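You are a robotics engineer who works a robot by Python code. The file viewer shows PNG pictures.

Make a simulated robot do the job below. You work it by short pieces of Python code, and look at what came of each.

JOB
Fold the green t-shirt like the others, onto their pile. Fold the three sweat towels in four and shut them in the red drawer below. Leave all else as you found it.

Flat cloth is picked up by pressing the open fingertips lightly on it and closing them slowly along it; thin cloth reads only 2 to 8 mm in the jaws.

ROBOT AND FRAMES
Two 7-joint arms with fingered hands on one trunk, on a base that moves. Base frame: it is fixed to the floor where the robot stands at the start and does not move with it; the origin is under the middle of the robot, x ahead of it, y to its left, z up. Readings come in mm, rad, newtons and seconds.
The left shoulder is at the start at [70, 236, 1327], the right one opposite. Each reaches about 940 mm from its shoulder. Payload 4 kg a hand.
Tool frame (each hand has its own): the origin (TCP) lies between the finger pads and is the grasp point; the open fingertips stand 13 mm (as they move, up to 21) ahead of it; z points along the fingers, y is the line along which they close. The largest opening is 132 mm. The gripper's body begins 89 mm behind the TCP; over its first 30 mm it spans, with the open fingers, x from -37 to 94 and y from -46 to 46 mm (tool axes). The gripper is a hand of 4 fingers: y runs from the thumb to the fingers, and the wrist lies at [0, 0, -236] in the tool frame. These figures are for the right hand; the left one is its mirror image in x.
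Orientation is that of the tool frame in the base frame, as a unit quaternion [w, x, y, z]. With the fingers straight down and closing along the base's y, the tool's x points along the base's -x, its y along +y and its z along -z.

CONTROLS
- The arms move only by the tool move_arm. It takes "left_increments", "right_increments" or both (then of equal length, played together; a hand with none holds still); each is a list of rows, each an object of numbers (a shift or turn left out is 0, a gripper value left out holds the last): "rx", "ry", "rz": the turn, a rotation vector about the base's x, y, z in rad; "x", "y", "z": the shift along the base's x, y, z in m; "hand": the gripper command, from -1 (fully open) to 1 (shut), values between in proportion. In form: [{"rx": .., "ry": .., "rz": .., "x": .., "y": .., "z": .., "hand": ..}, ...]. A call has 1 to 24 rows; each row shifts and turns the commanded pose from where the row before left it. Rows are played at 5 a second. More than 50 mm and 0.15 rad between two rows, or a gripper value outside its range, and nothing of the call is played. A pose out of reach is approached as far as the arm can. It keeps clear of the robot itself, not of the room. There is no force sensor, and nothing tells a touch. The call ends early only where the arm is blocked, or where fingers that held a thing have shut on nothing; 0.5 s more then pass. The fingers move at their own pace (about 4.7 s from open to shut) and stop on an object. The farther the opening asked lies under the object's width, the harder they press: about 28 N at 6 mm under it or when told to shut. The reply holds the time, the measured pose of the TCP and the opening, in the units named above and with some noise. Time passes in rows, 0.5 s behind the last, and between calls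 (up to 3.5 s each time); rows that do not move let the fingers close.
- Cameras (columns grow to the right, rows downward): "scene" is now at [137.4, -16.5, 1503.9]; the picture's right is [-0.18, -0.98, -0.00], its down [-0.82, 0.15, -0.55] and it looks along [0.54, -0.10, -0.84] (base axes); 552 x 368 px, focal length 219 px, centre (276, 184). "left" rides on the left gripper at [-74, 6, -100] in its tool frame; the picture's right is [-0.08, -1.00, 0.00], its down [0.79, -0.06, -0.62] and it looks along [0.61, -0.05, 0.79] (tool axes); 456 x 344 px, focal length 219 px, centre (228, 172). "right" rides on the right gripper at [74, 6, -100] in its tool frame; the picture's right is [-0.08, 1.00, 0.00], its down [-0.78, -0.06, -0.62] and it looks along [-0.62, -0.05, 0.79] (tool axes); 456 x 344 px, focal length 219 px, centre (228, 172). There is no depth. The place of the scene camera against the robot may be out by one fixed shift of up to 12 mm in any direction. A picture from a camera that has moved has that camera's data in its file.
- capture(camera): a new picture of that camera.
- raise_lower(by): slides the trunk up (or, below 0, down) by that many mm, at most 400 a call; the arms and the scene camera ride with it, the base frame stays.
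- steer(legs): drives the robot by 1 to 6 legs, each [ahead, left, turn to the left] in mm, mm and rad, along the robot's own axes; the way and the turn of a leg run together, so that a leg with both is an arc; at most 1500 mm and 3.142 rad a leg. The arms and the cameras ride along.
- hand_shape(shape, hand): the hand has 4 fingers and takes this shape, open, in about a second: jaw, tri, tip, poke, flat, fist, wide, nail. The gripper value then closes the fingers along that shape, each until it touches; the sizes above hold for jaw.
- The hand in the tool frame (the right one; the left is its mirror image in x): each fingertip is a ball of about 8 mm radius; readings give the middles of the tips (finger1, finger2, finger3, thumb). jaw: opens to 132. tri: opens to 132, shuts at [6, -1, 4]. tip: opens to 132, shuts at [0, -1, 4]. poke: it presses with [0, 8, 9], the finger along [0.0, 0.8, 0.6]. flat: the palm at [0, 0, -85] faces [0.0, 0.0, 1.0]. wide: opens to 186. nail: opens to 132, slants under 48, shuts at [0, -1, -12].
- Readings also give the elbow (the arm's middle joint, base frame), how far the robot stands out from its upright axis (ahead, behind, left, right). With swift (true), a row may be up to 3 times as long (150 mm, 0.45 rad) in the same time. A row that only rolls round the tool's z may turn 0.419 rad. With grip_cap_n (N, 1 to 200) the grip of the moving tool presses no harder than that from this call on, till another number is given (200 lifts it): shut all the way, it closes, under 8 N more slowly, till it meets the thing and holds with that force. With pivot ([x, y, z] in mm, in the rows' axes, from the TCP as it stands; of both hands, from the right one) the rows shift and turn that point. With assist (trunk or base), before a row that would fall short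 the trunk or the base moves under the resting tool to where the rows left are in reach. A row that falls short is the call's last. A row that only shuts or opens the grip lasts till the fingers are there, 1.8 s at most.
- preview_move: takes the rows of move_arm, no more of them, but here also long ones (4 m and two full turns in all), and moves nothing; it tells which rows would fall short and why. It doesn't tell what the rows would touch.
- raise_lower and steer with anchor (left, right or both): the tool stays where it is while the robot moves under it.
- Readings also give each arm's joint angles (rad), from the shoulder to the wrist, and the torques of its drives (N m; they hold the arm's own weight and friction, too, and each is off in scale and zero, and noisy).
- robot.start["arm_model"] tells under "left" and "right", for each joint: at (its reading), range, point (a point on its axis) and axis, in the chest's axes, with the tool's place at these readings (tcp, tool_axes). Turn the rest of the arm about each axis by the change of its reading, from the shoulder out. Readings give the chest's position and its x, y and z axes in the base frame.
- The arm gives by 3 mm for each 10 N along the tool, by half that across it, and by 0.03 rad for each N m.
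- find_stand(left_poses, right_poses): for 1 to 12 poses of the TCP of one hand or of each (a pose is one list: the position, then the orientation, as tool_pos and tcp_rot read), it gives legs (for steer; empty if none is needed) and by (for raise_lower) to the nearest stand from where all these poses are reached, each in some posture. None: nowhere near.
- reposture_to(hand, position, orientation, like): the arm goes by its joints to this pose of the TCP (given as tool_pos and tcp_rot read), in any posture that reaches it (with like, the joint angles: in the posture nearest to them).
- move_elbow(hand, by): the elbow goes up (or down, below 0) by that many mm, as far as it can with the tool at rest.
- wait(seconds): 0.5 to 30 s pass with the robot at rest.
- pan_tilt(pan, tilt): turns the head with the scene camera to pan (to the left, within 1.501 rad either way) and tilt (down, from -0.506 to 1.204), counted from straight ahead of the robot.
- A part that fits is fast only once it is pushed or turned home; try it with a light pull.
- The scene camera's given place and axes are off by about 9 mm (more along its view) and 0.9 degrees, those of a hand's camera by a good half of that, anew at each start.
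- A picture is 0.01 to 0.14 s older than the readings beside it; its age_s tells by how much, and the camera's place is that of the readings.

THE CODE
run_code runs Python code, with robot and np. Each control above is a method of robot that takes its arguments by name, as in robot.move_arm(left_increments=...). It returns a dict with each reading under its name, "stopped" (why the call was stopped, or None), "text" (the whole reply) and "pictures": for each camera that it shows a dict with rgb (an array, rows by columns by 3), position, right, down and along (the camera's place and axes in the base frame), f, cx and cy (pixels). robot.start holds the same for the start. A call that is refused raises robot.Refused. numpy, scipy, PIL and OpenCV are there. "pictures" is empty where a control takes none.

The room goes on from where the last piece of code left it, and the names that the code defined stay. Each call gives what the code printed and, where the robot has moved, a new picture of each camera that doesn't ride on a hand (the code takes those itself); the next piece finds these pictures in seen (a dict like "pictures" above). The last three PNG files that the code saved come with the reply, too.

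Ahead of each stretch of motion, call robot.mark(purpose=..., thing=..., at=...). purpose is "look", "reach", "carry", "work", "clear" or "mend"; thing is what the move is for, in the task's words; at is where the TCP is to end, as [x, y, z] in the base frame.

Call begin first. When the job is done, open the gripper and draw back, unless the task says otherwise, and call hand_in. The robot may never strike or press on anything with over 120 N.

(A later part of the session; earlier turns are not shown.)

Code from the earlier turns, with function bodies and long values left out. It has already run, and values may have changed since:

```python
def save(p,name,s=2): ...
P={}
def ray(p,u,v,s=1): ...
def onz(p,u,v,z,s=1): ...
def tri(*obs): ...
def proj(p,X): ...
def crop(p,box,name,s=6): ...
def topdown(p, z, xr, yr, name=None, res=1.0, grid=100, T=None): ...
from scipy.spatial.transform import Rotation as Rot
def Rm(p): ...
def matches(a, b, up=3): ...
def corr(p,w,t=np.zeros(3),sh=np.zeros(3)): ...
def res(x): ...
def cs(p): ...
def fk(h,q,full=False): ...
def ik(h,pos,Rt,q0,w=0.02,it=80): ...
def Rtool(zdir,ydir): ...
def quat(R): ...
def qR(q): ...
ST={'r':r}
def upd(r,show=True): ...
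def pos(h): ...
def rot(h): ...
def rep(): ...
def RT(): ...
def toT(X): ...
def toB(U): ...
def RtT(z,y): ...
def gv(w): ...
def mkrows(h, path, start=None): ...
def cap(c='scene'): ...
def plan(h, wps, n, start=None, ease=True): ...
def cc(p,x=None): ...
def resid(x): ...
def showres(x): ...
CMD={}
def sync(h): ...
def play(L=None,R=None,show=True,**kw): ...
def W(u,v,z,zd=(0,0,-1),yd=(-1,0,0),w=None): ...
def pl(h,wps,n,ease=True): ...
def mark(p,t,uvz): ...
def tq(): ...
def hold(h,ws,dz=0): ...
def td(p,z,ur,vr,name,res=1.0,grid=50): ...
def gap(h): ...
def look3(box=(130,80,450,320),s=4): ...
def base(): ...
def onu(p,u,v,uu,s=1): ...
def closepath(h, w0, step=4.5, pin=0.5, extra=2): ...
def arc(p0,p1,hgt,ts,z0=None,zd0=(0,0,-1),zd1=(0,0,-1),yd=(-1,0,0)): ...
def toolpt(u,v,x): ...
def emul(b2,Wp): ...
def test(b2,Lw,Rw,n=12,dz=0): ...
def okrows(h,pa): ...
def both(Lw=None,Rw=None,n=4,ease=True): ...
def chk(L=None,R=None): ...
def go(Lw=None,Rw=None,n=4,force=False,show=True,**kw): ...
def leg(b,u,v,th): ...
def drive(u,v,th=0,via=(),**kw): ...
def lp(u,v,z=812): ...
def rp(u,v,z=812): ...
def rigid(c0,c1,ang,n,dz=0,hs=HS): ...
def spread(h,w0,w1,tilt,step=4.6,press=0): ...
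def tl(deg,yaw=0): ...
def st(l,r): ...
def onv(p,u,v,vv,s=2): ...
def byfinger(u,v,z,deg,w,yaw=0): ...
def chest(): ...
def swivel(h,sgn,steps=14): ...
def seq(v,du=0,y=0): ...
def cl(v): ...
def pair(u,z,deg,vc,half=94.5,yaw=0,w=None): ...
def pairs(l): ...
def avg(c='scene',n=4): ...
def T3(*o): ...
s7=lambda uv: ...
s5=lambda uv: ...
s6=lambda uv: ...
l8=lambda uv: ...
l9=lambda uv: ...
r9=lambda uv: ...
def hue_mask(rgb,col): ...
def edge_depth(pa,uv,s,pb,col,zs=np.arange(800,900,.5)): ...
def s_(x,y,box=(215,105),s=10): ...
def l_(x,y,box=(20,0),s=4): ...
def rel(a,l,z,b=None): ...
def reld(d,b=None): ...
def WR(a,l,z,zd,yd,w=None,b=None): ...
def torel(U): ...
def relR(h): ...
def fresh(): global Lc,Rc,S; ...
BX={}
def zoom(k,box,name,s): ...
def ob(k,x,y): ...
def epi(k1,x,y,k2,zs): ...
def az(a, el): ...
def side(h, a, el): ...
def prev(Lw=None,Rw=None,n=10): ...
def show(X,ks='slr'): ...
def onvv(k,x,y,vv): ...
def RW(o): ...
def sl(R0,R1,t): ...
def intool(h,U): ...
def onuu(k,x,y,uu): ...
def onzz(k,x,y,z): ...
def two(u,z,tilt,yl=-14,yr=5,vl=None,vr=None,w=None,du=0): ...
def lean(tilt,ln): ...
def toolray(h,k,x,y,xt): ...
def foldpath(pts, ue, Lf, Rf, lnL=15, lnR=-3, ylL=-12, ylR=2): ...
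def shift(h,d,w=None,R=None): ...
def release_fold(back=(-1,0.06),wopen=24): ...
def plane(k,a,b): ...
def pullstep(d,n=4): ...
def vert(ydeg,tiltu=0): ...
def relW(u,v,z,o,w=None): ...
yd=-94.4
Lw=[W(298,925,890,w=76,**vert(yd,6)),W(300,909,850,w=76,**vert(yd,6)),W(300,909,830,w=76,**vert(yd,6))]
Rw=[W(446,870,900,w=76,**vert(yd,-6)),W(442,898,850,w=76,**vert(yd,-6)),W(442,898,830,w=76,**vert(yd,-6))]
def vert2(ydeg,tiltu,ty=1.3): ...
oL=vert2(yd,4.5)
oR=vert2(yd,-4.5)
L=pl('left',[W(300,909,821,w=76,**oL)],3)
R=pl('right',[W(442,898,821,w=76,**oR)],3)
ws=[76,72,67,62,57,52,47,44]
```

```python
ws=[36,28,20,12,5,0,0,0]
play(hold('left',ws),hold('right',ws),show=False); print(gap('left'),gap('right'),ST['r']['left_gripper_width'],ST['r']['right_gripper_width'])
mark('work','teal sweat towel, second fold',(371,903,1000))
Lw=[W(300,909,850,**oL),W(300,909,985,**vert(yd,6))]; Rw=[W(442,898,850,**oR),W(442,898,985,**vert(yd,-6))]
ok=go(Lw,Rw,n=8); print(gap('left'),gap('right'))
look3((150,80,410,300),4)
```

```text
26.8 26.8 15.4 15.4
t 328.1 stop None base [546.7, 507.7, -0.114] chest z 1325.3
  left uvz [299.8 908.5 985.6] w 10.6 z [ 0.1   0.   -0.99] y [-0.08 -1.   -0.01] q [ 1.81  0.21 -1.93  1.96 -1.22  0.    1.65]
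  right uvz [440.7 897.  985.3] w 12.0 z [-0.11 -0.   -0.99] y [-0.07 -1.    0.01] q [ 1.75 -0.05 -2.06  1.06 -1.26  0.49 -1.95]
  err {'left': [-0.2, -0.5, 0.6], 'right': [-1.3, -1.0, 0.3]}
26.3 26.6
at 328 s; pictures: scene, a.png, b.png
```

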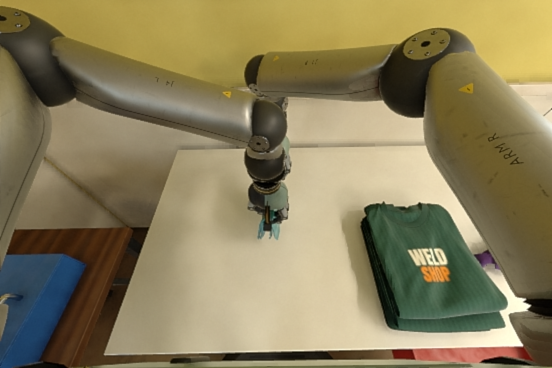

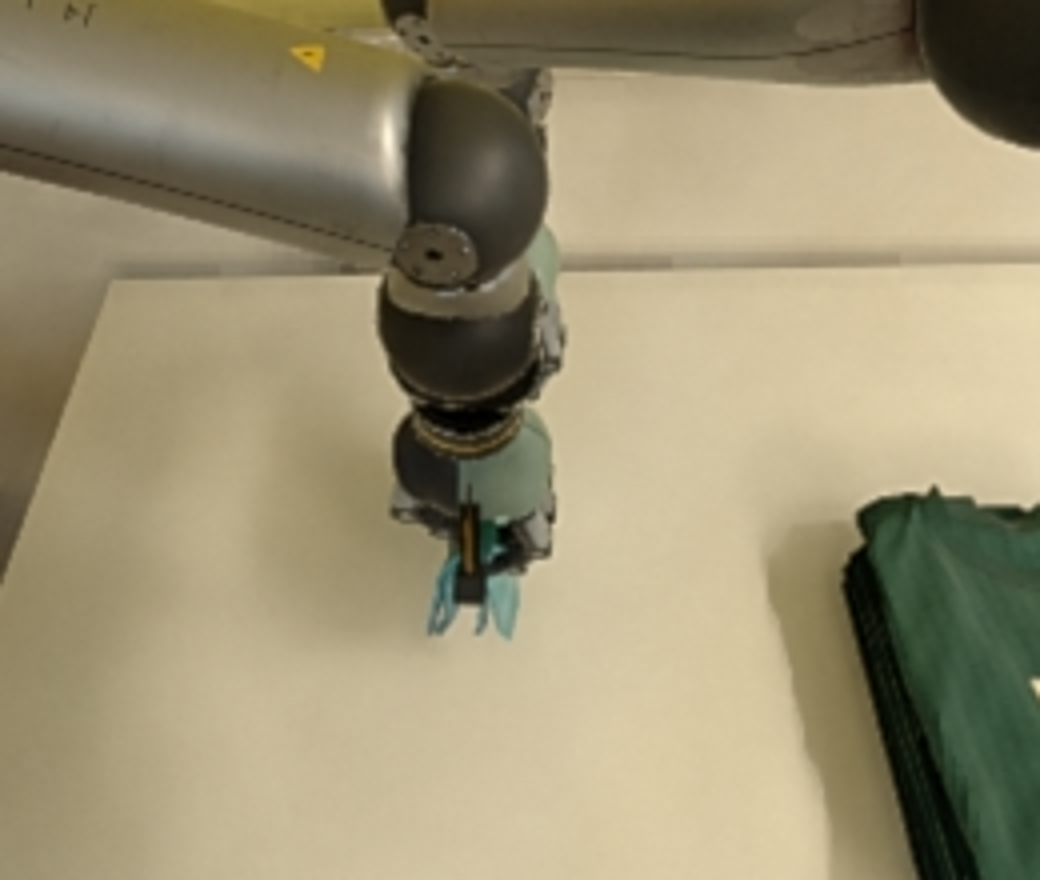

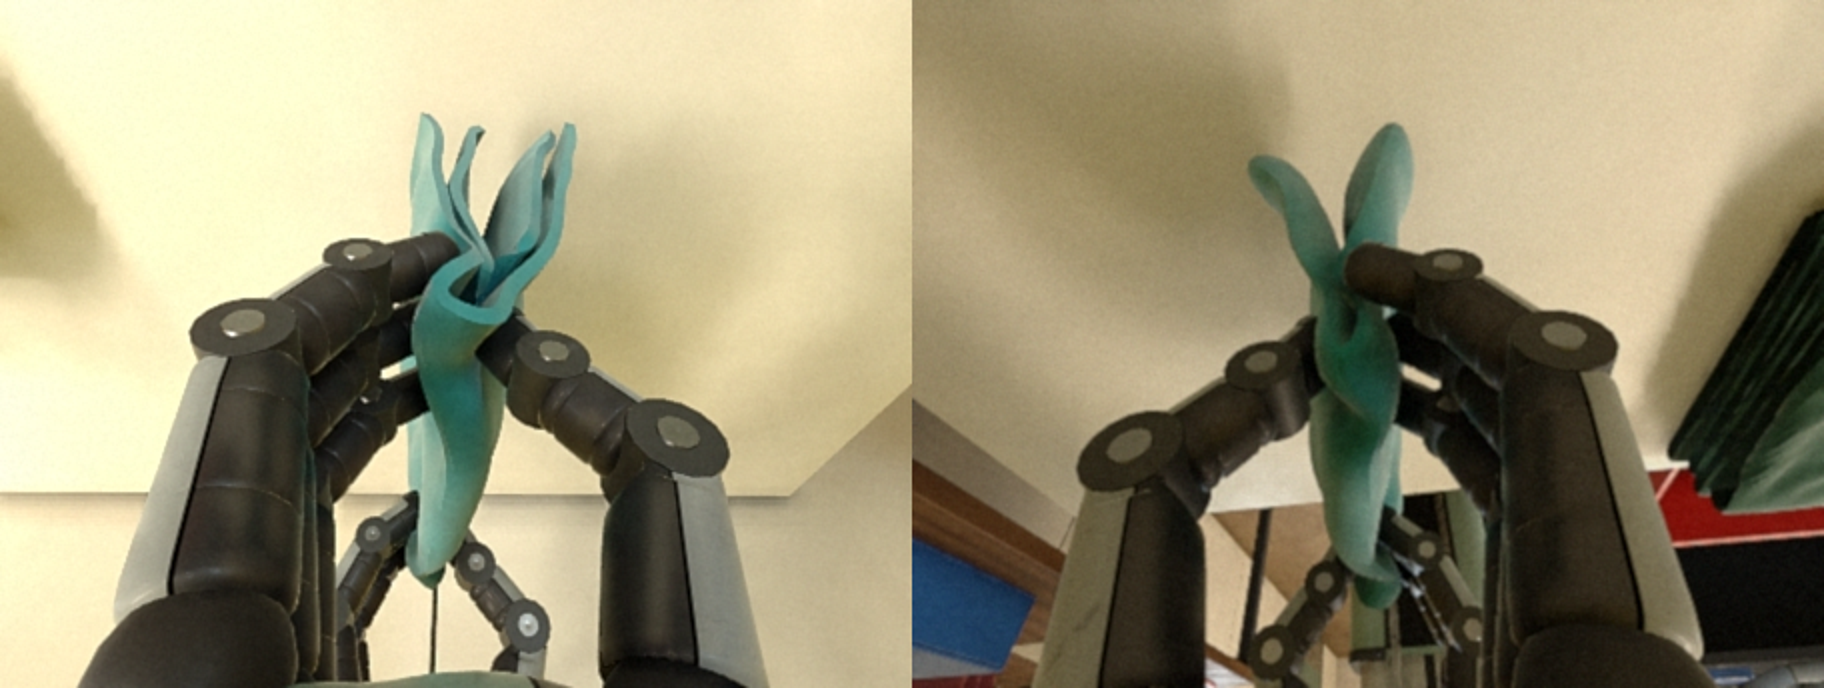

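```python
def pairpose(c,ang,tilt,half,ln):
    # c centre uvz, ang: yaw (deg, 0 = side by side facing +u), tilt forward, ln: outward lean of wrists
    Q=Rot.from_euler('z',np.radians(ang)).as_matrix(); out=[]
    for sg in (1,-1):
        o=lean(tilt,sg*ln); out.append(W(*(np.array(c,float)+Q@[0,sg*half,0]),Q@o['zd'],Q@o['yd']))
    return out
def pp(l):
    a=[pairpose(*x) for x in l]; return [x[0] for x in a],[x[1] for x in a]
half=np.linalg.norm(CMD['left'][0]-CMD['right'][0])/2-0.5; print(half)
Lw,Rw=pp([((375,902,1005),64,2,half,7),((385,900,1025),43,5,half,8),((397,898,1038),21,10,half,9),((410,896,1040),0,18,half,10)])
print(toT(Lw[0][0]),toT(Rw[0][0]))
mark('carry','teal sweat towel',(-80,300,1040))
ok=go(Lw,Rw,n=11); print(ok,gap('left'),gap('right'))
if ok:
    drive(-640,300,0,via=[(-540,780,0)])
look3((150,130,410,350),4)
```

```text
70.71270953980049
[ 311.444  932.998 1005.   ] [ 438.556  871.002 1005.   ]
t 331.6 stop None base [546.7, 507.7, -0.114] chest z 1326.0
  left uvz [ 409.9  965.9 1040.8] w 8.7 z [ 0.3  -0.18 -0.94] y [-0.95  0.   -0.31] q [ 2.01  0.48 -2.11  1.96 -0.91 -0.05 -0.14]
  right uvz [ 409.7  823.9 1040.8] w 11.5 z [ 0.3   0.18 -0.94] y [-0.95 -0.   -0.31] q [ 1.71  0.56 -1.71  1.92 -1.23 -0.18 -0.26]
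  err {'left': [-0.1, -0.9, 0.8], 'right': [-0.3, -1.3, 0.8]}
True 23.6 26.6
t 337.1 stop None base [-8.1, -28.9, -0.108] chest z 1326.1
  left uvz [ -81.8  374.6 1040.8] w 8.7 z [ 0.3  -0.18 -0.94] y [-0.95 -0.   -0.31] q [ 2.01  0.48 -2.11  1.96 -0.91 -0.05 -0.14]
  right uvz [ -82.   233.  1040.9] w 11.5 z [ 0.3   0.18 -0.94] y [-0.95 -0.01 -0.31] q [ 1.71  0.56 -1.71  1.92 -1.23 -0.18 -0.26]
  base uv [-640.385  301.016    0.003]
at 337 s; pictures: scene, a.png, b.png
```

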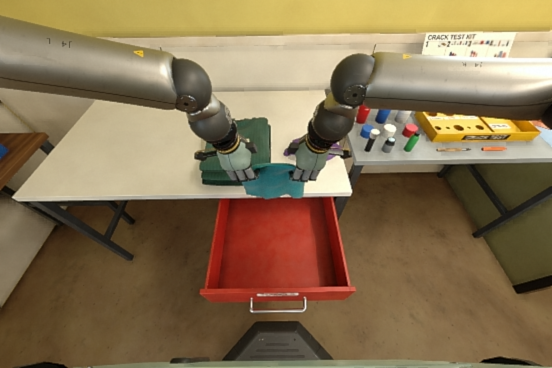

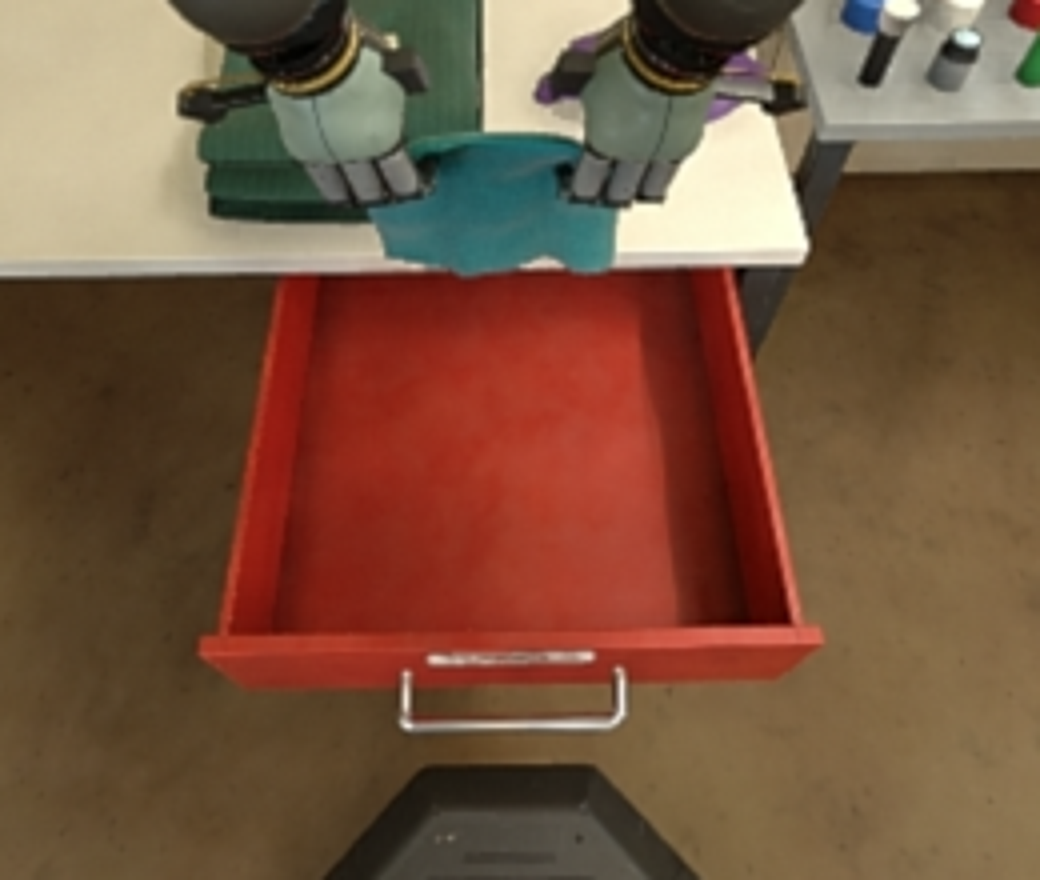

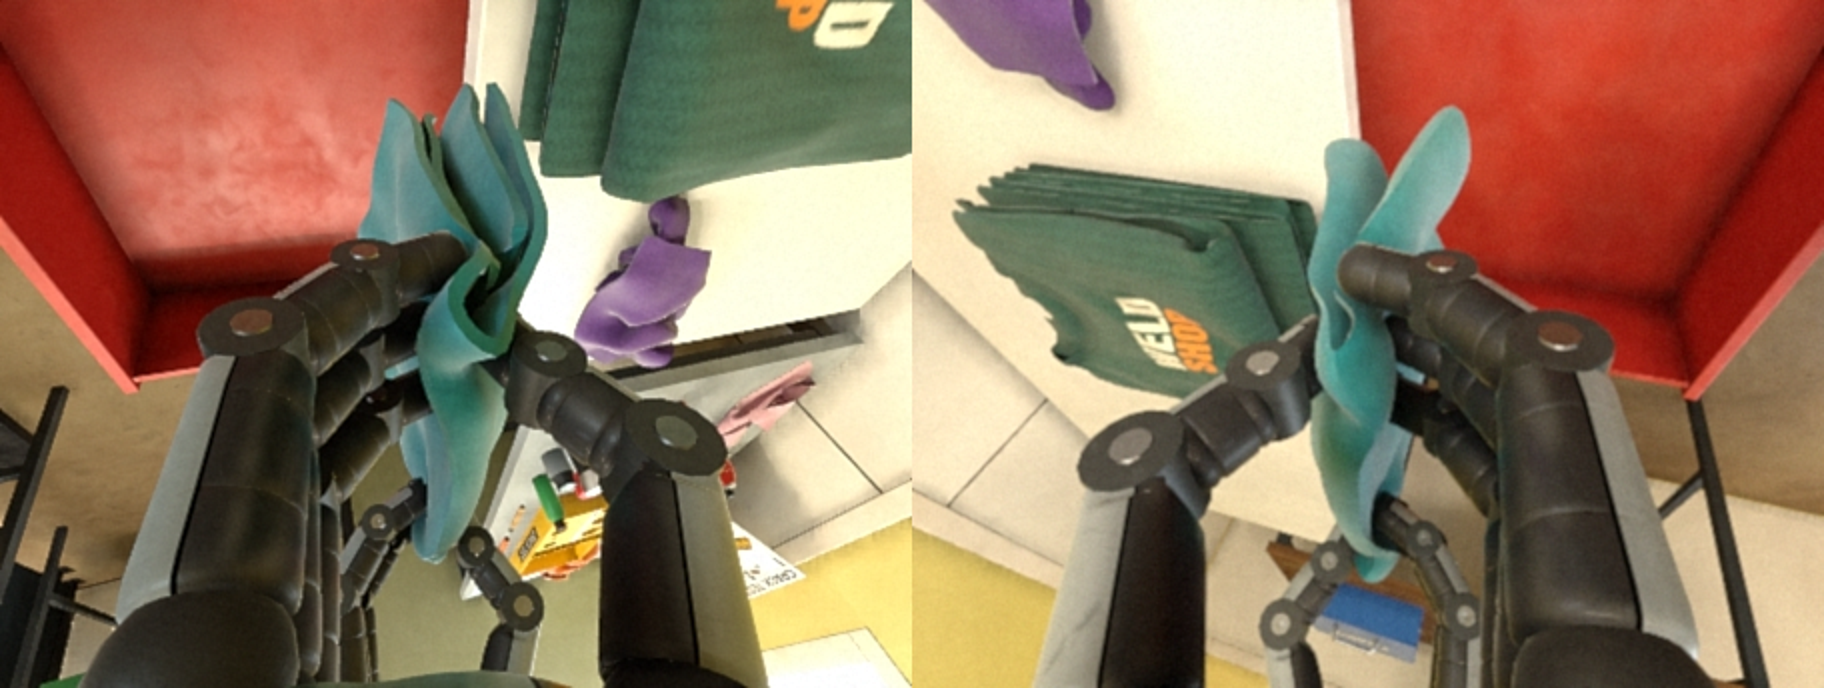

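```python
BX['s']=((150,130),4); BX['l']=((0,0),2); BX['r']=((-456,0),2)
print('front top outer R',T3(ob('l',130,392),ob('s',822,645)),'L',T3(ob('r',1690,400),ob('s',200,655)))
def line(pls,uu=None,vv=None):
    # intersect planes with u=const or v=const
    i,j,k=(1,2,0) if uu is not None else (0,2,1); c=uu if uu is not None else vv
    A=np.array([[p[0][i],p[0][j]] for p in pls]); b=np.array([p[0]@p[1]-p[0][k]*c for p in pls]); return np.linalg.lstsq(A,b,rcond=None)[0].round(1)
print('right floor edge v,z',line([plane('l',(150,287),(195,286)),plane('s',(695,285),(747,615))],uu=-280))
print('left floor edge v,z',line([plane('r',(1680,300),(1570,290)),plane('s',(318,285),(274,620))],uu=-280))
for z in (632,640,648): print(z,'FR floor',onzz('l',150,287,z),'FL floor',onzz('r',1680,300,z),onzz('s',747,615,z),onzz('s',274,620,z))
print('table edge',onzz('s',100,261,804.5),onzz('s',700,252,804.5),onzz('r',1345,60,804.5),onzz('l',488,40,804.5))
print('flap',T3(ob('l',390,99),ob('s',385,258)),T3(ob('r',1452,107),ob('s',603,272)))
```

```text
front top outer R (array([-342.,   56.,  770.]), [2.9, 2.9]) L (array([-344.,  541.,  769.]), [2.7, 2.7])
right floor edge v,z [ 79.  637.9]
left floor edge v,z [517.2 643.9]
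632 FR floor [-329.   81.  632.] FL floor [-345.  523.  632.] [-291.   78.  632.] [-291.  520.  632.]
640 FR floor [-326.   87.  640.] FL floor [-341.  517.  640.] [-293.   80.  640.] [-293.  518.  640.]
648 FR floor [-322.   93.  648.] FL floor [-337.  510.  648.] [-295.   82.  648.] [-295.  516.  648.]
table edge [  0. 697. 804.] [  2. 108. 805.] [  1. 226. 804.] [  7. 387. 804.]
flap (array([-80., 397., 923.]), [1.5, 1.5]) (array([-83., 217., 899.]), [0.9, 0.9])
at 337 s; pictures: none, as the robot has not moved
```

```python
vc=299
def laypath(zf,u_end=-165):
    A=[((-72,vc+3,930),0,26,half,10),((-52,vc,zf+190),0,34,half,9),((-45,vc,zf+150),0,36,half,9)]
    B=[((-58,vc,zf+128),0,36,half,9),((-82,vc,zf+108),0,36,half,9),((-112,vc,zf+82),0,36,half,9),((-141,vc,zf+56),0,36,half,9),((u_end,vc,zf+33),0,36,half,9)]
    return A,B
A,B=laypath(640)
r=prev(*pp(A+B),20)
mark('carry','teal sweat towel, into the red drawer',(-165,vc,673))
if 'every row is in reach' in r:
    go(*pp(A),n=8)
look3((170,170,390,350),5)
```

```text
20 ['every row is in reach']
t 339.4 stop None base [-8.1, -29.0, -0.108] chest z 1326.8
  left uvz [-45.5 369.7 789.8] w 8.4 z [ 0.58 -0.16 -0.8 ] y [-0.81  0.   -0.59] q [ 1.32  0.41 -2.18  1.61 -0.36 -0.72 -0.7 ]
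  right uvz [-44.9 230.3 790.2] w 9.2 z [ 0.58  0.15 -0.8 ] y [-0.81 -0.01 -0.59] q [ 1.26  0.46 -2.08  1.61 -0.37 -0.74 -0.79]
  err {'left': [-0.5, 0.0, -0.2], 'right': [0.1, 2.1, 0.2]}
at 339 s; pictures: scene, a.png, b.png
```

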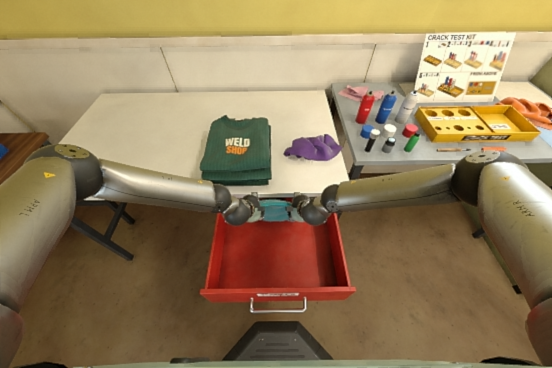

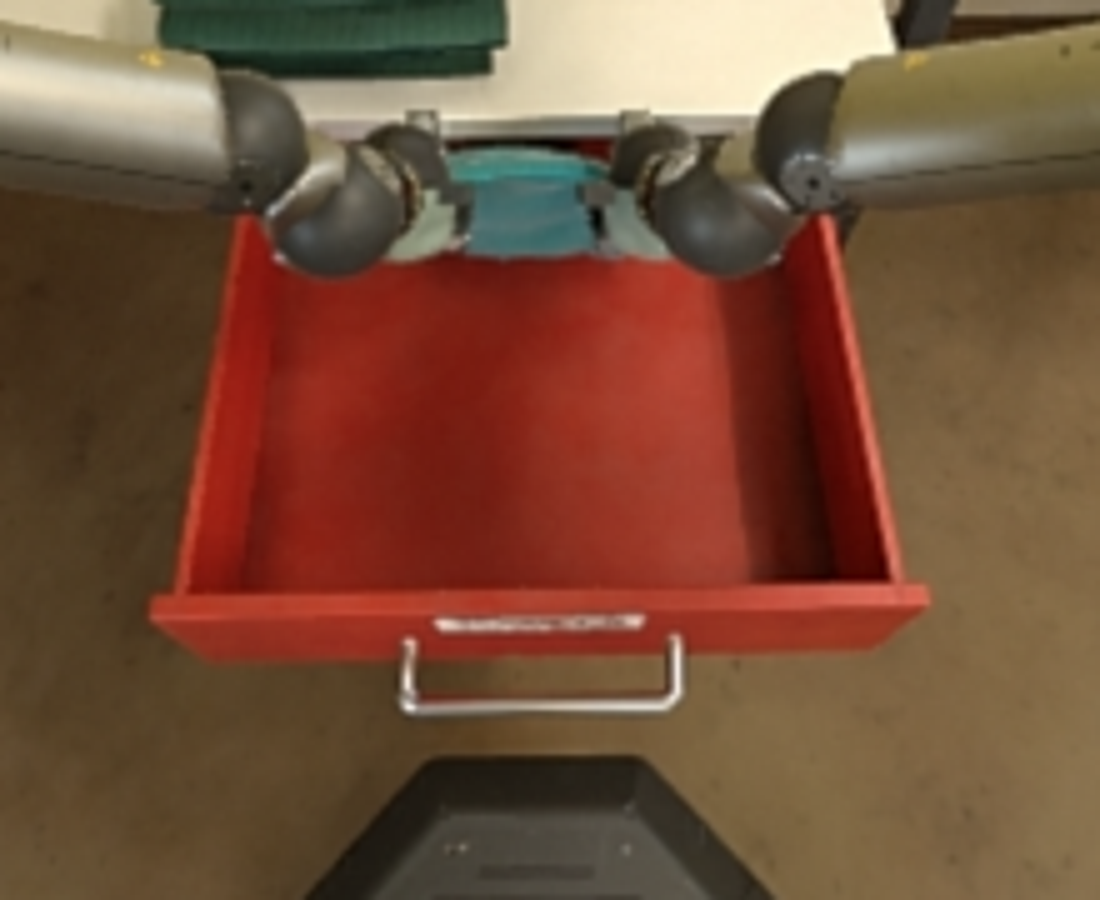

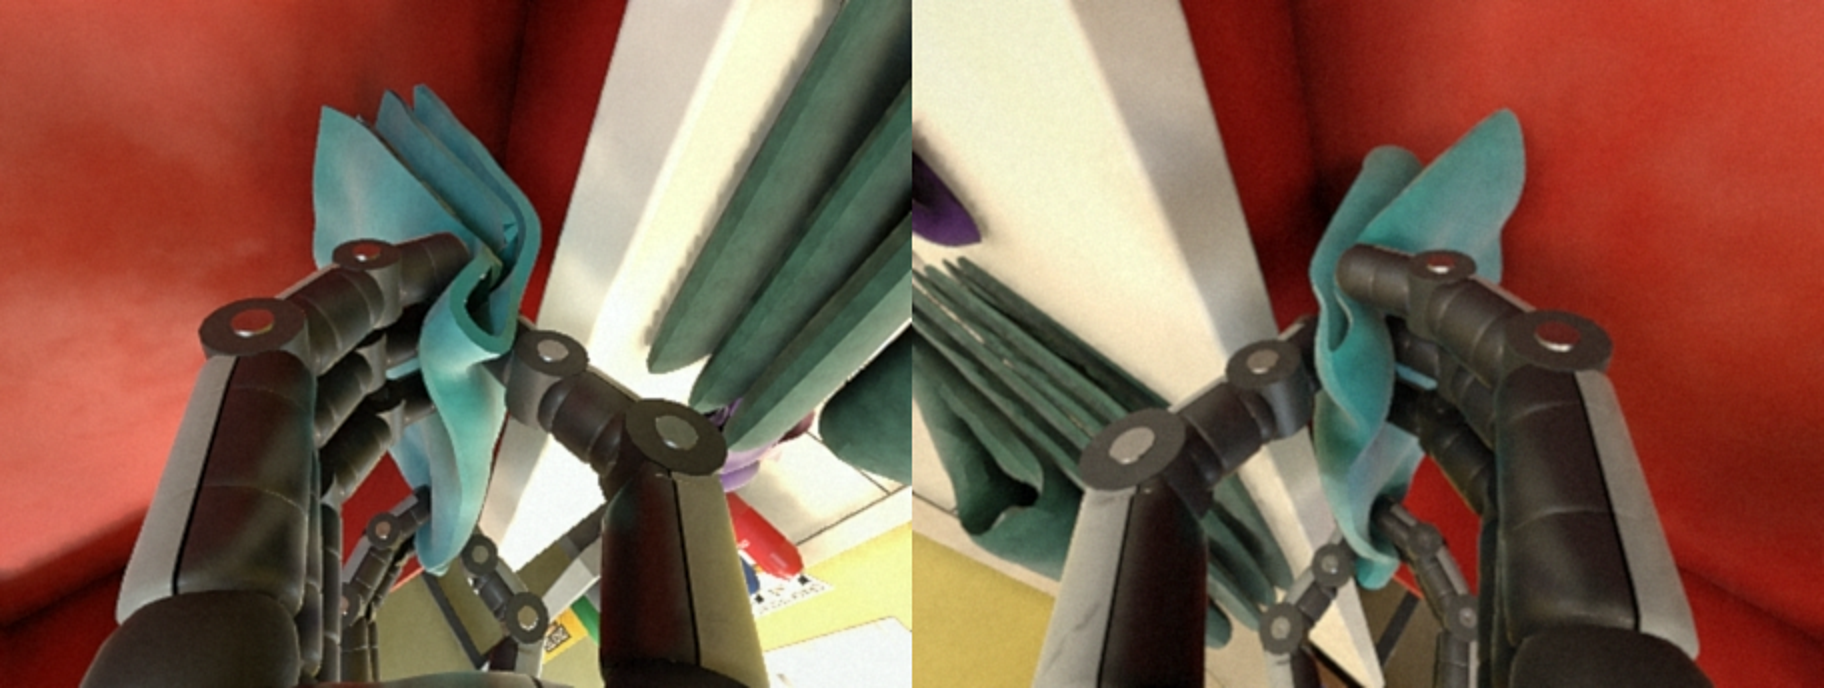

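```python
def layB(zf,ue=-168):
    return [((u,vc,zf+h),0,36,half,9) for u,h in ((-50,133),(-70,118),(-96,101),(-123,77),(-148,52),(ue,34))]
ok=go(*pp(layB(640)),n=11)
look3((170,170,390,350),5)
```

```text
t 342.8 stop None base [-8.1, -29.0, -0.108] chest z 1325.4
  left uvz [-168.9  369.2  674. ] w 8.4 z [ 0.58 -0.16 -0.8 ] y [-0.81  0.   -0.59] q [ 0.96  0.42 -2.22  1.56  0.1  -0.89 -1.08]
  right uvz [-168.6  229.9  673.9] w 8.7 z [ 0.58  0.16 -0.8 ] y [-0.81 -0.   -0.59] q [ 0.96  0.44 -2.22  1.57  0.11 -0.9  -1.08]
  err {'left': [-0.9, -0.6, 0.0], 'right': [-0.6, 1.7, -0.1]}
at 343 s; pictures: scene, a.png, b.png
```

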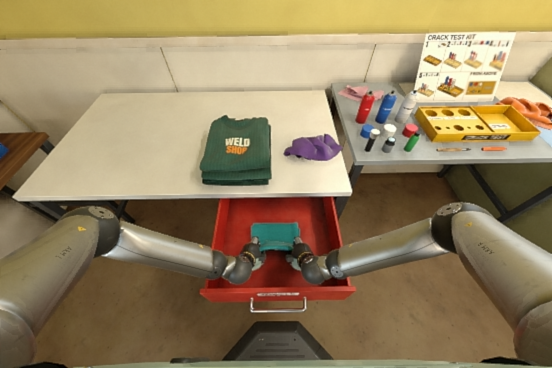

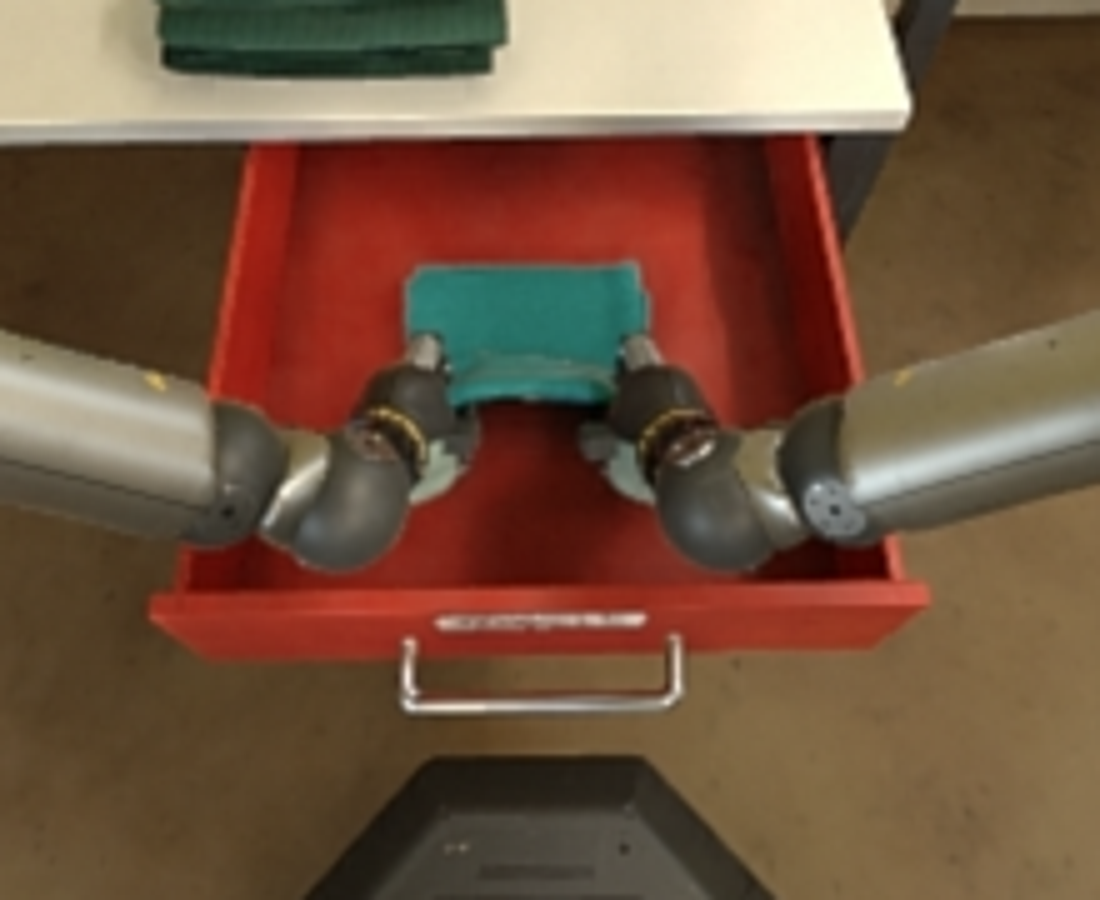

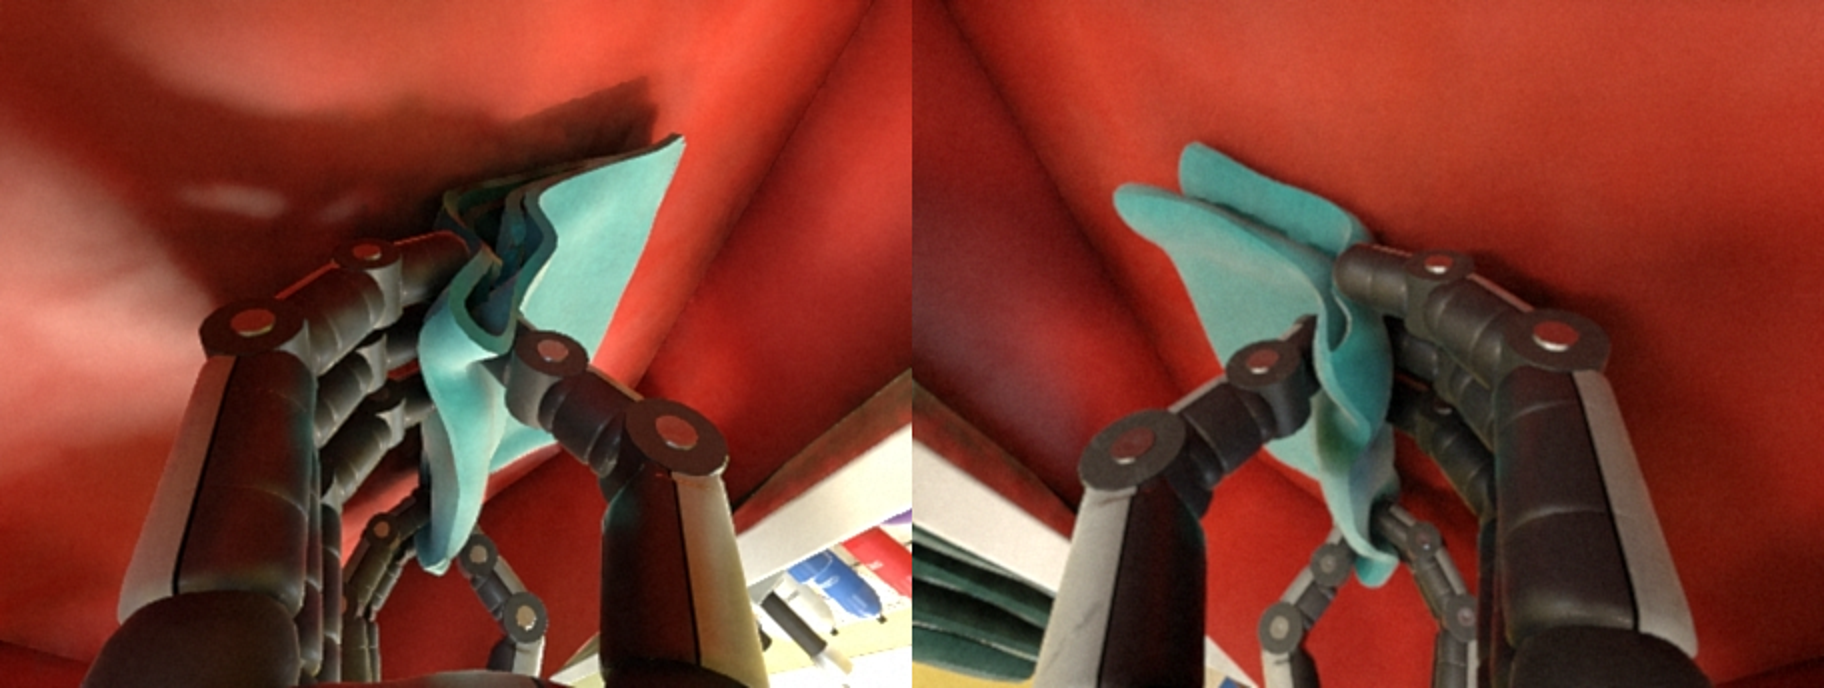

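```python
def ppw(l,w):
    Lw,Rw=pp(l); return [(a,b,w) for a,b,_ in Lw],[(a,b,w) for a,b,_ in Rw]
def release_lay(zf,ue=-168):
    L=[];R=[]
    for (u,h,t),w in zip(((ue-4,33,36),(ue-7,32,36),(ue-7,33,36),(ue-7,34,36),(ue-8,35,36),(ue-9,35,36),(ue-15,35,35),(ue-24,36,32),(ue-34,38,28),(ue-43,43,25),(ue-49,58,22),(ue-50,90,20),(ue-45,130,20),(ue-35,175,20),(ue-25,215,20)),(0,6,13,20,26,30,30,30,30,30,30,30,30,30,30)):
        a,b=ppw([((u,vc,zf+h),0,t,half,9)],w); L+=a;R+=b
    return L,R
L,R=release_lay(640)
mark('clear','teal sweat towel',(-193,vc,855))
if chk(L,R): play(L,R)
look3((170,170,390,350),5)
```

```text
t 346.7 stop None base [-8.1, -29.0, -0.108] chest z 1326.5
  left uvz [-193.2  370.3  854.9] w 29.4 z [ 0.34 -0.16 -0.93] y [-0.94  0.   -0.35] q [ 1.14  0.6  -1.68  2.04 -1.12 -0.79 -0.36]
  right uvz [-193.   229.7  854.8] w 29.4 z [ 0.34  0.15 -0.93] y [-0.94 -0.   -0.34] q [ 1.14  0.61 -1.68  2.05 -1.12 -0.78 -0.35]
  err {'left': [-0.2, 0.6, -0.1], 'right': [-0.0, 1.4, -0.2]}
at 347 s; pictures: scene, a.png, b.png
```

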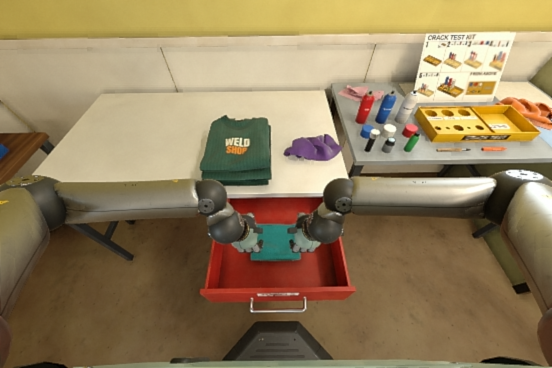

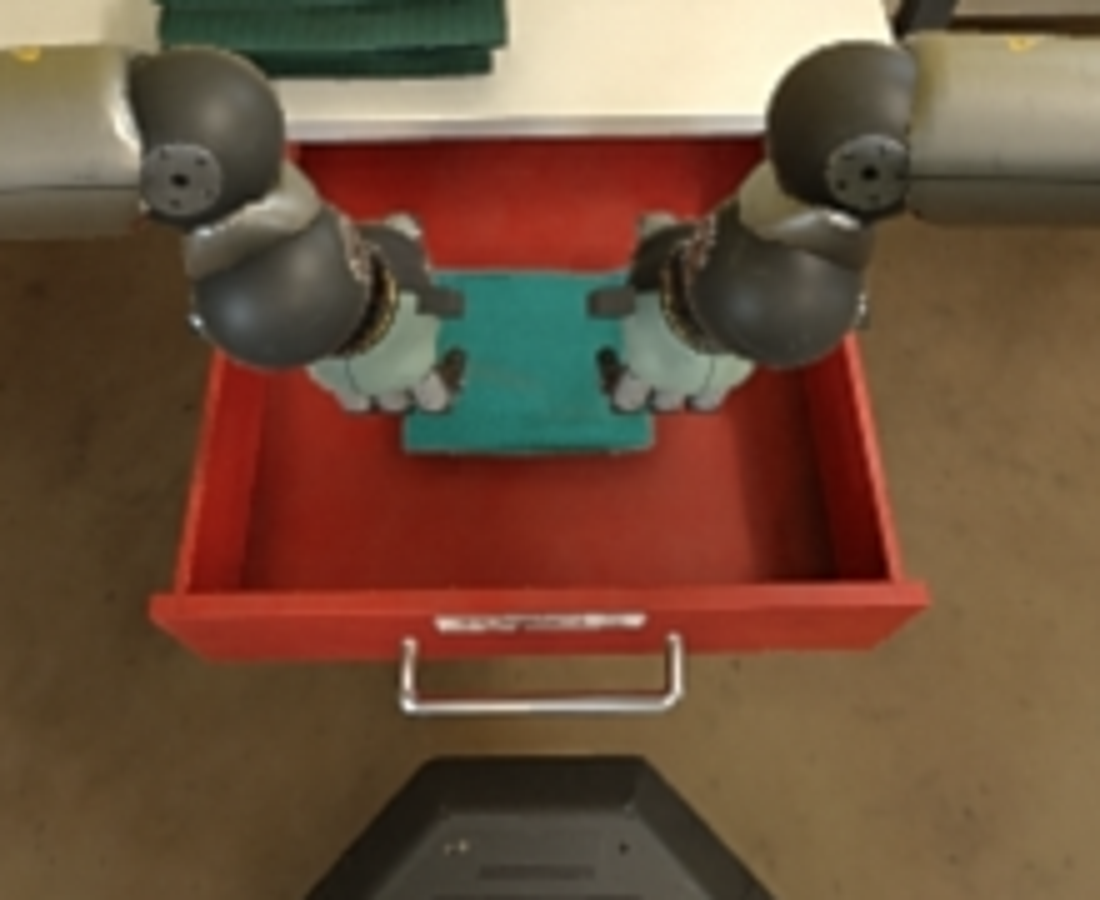

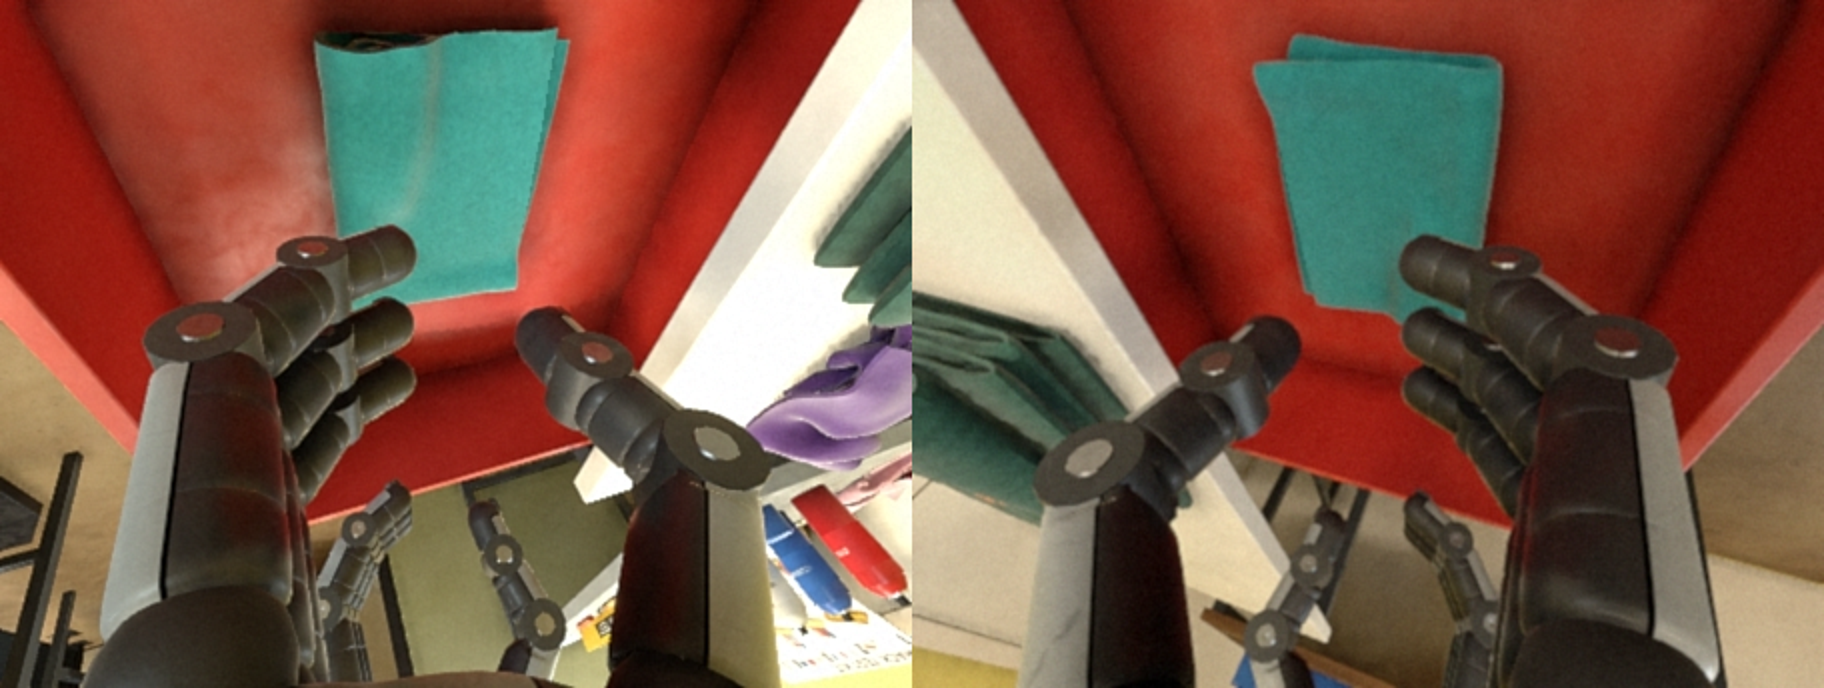

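```python
fresh()
zoom('l',(140,0,300,170),'c.png',6)
zoom('s',(270,120,355,175),'a.png',12)
td(P['l'],650,(-260,0),(160,440),'d.png',res=0.35)
```

```text
at 347 s; pictures: c.png, a.png, d.png
```

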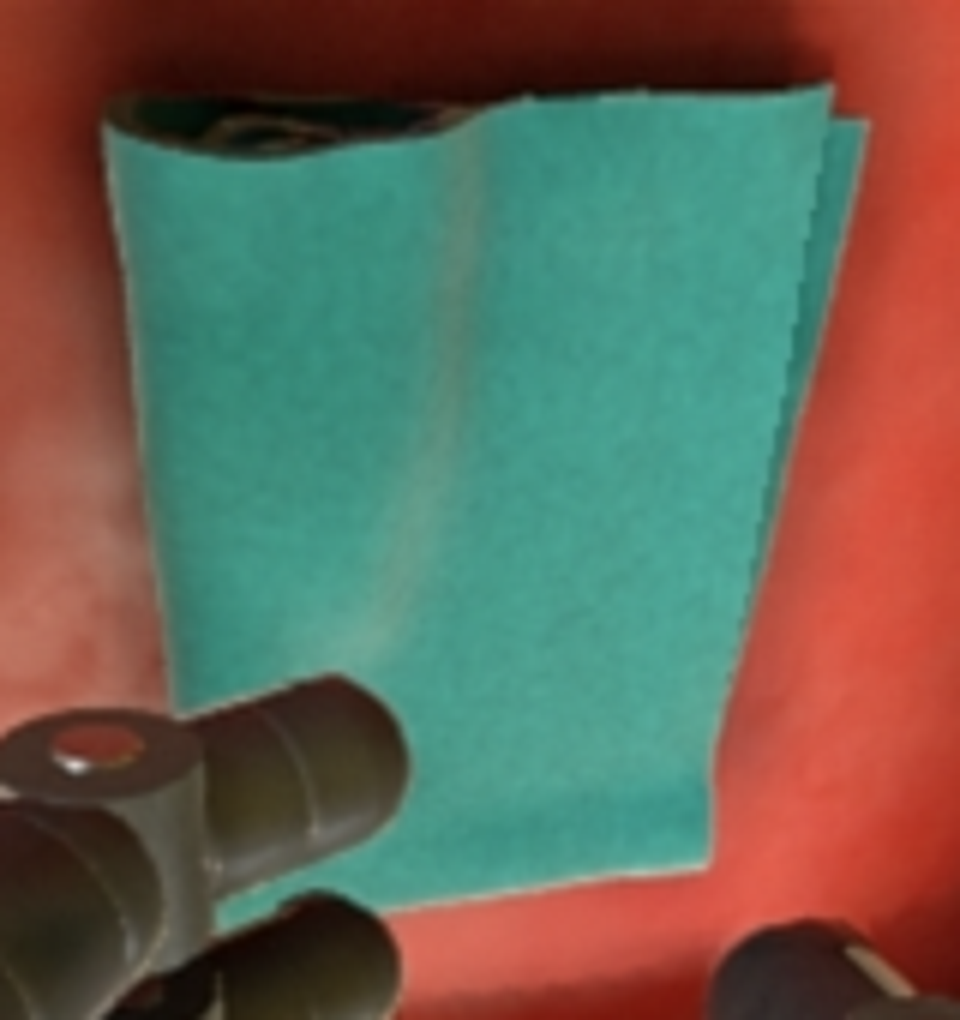

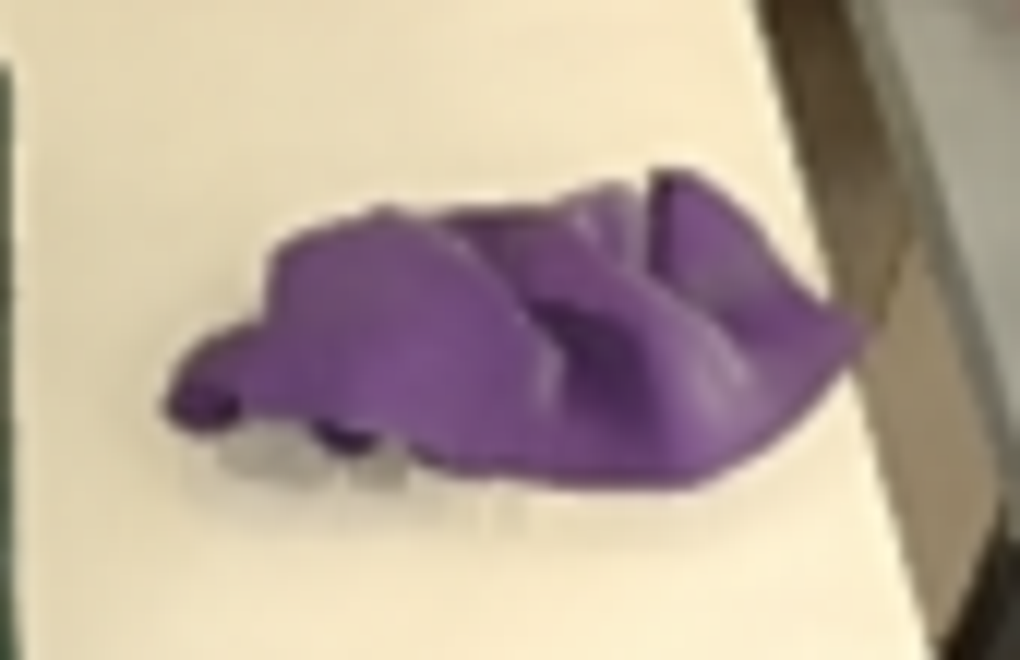

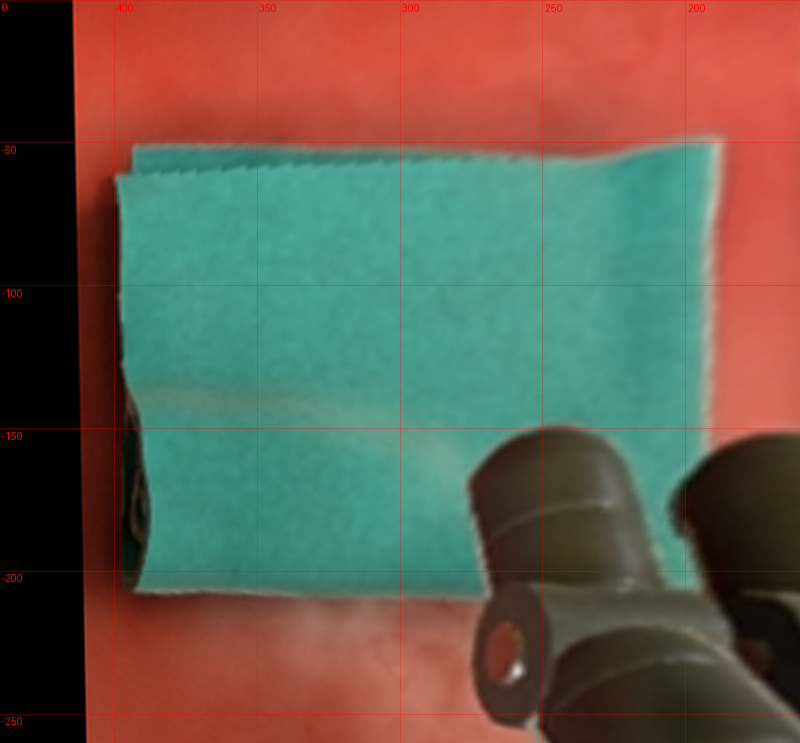

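```python
mark('reach','purple sweat towel',(150,60,960))
Lw=[W(-140,390,960,w=40,**lean(25,5)),W(-60,400,1000,w=44,**lean(35,0))]
Rw=[W(-140,190,950,w=40,**lean(25,-5)),W(-60,130,970,w=44,**lean(35,0))]
ok=go(Lw,Rw,n=6,show=False)
if ok: drive(-440,230,0)
look3((190,110,390,260),5)
```

```text
t 351.4 stop None base [183.8, -119.0, -0.112] chest z 1325.2
  left uvz [139.3 328.1 998. ] w 42.0 z [ 0.57  0.   -0.82] y [-0.82  0.   -0.57] q [ 1.7   0.47 -1.91  2.   -1.23 -0.63 -0.08]
  right uvz [140.6  59.4 968.4] w 43.7 z [ 0.57 -0.   -0.82] y [-0.82  0.   -0.57] q [ 1.48  0.74 -1.74  2.03 -1.17 -0.74 -0.39]
  base uv [-439.686  232.727   -0.001]
at 351 s; pictures: scene, a.png, b.png
```

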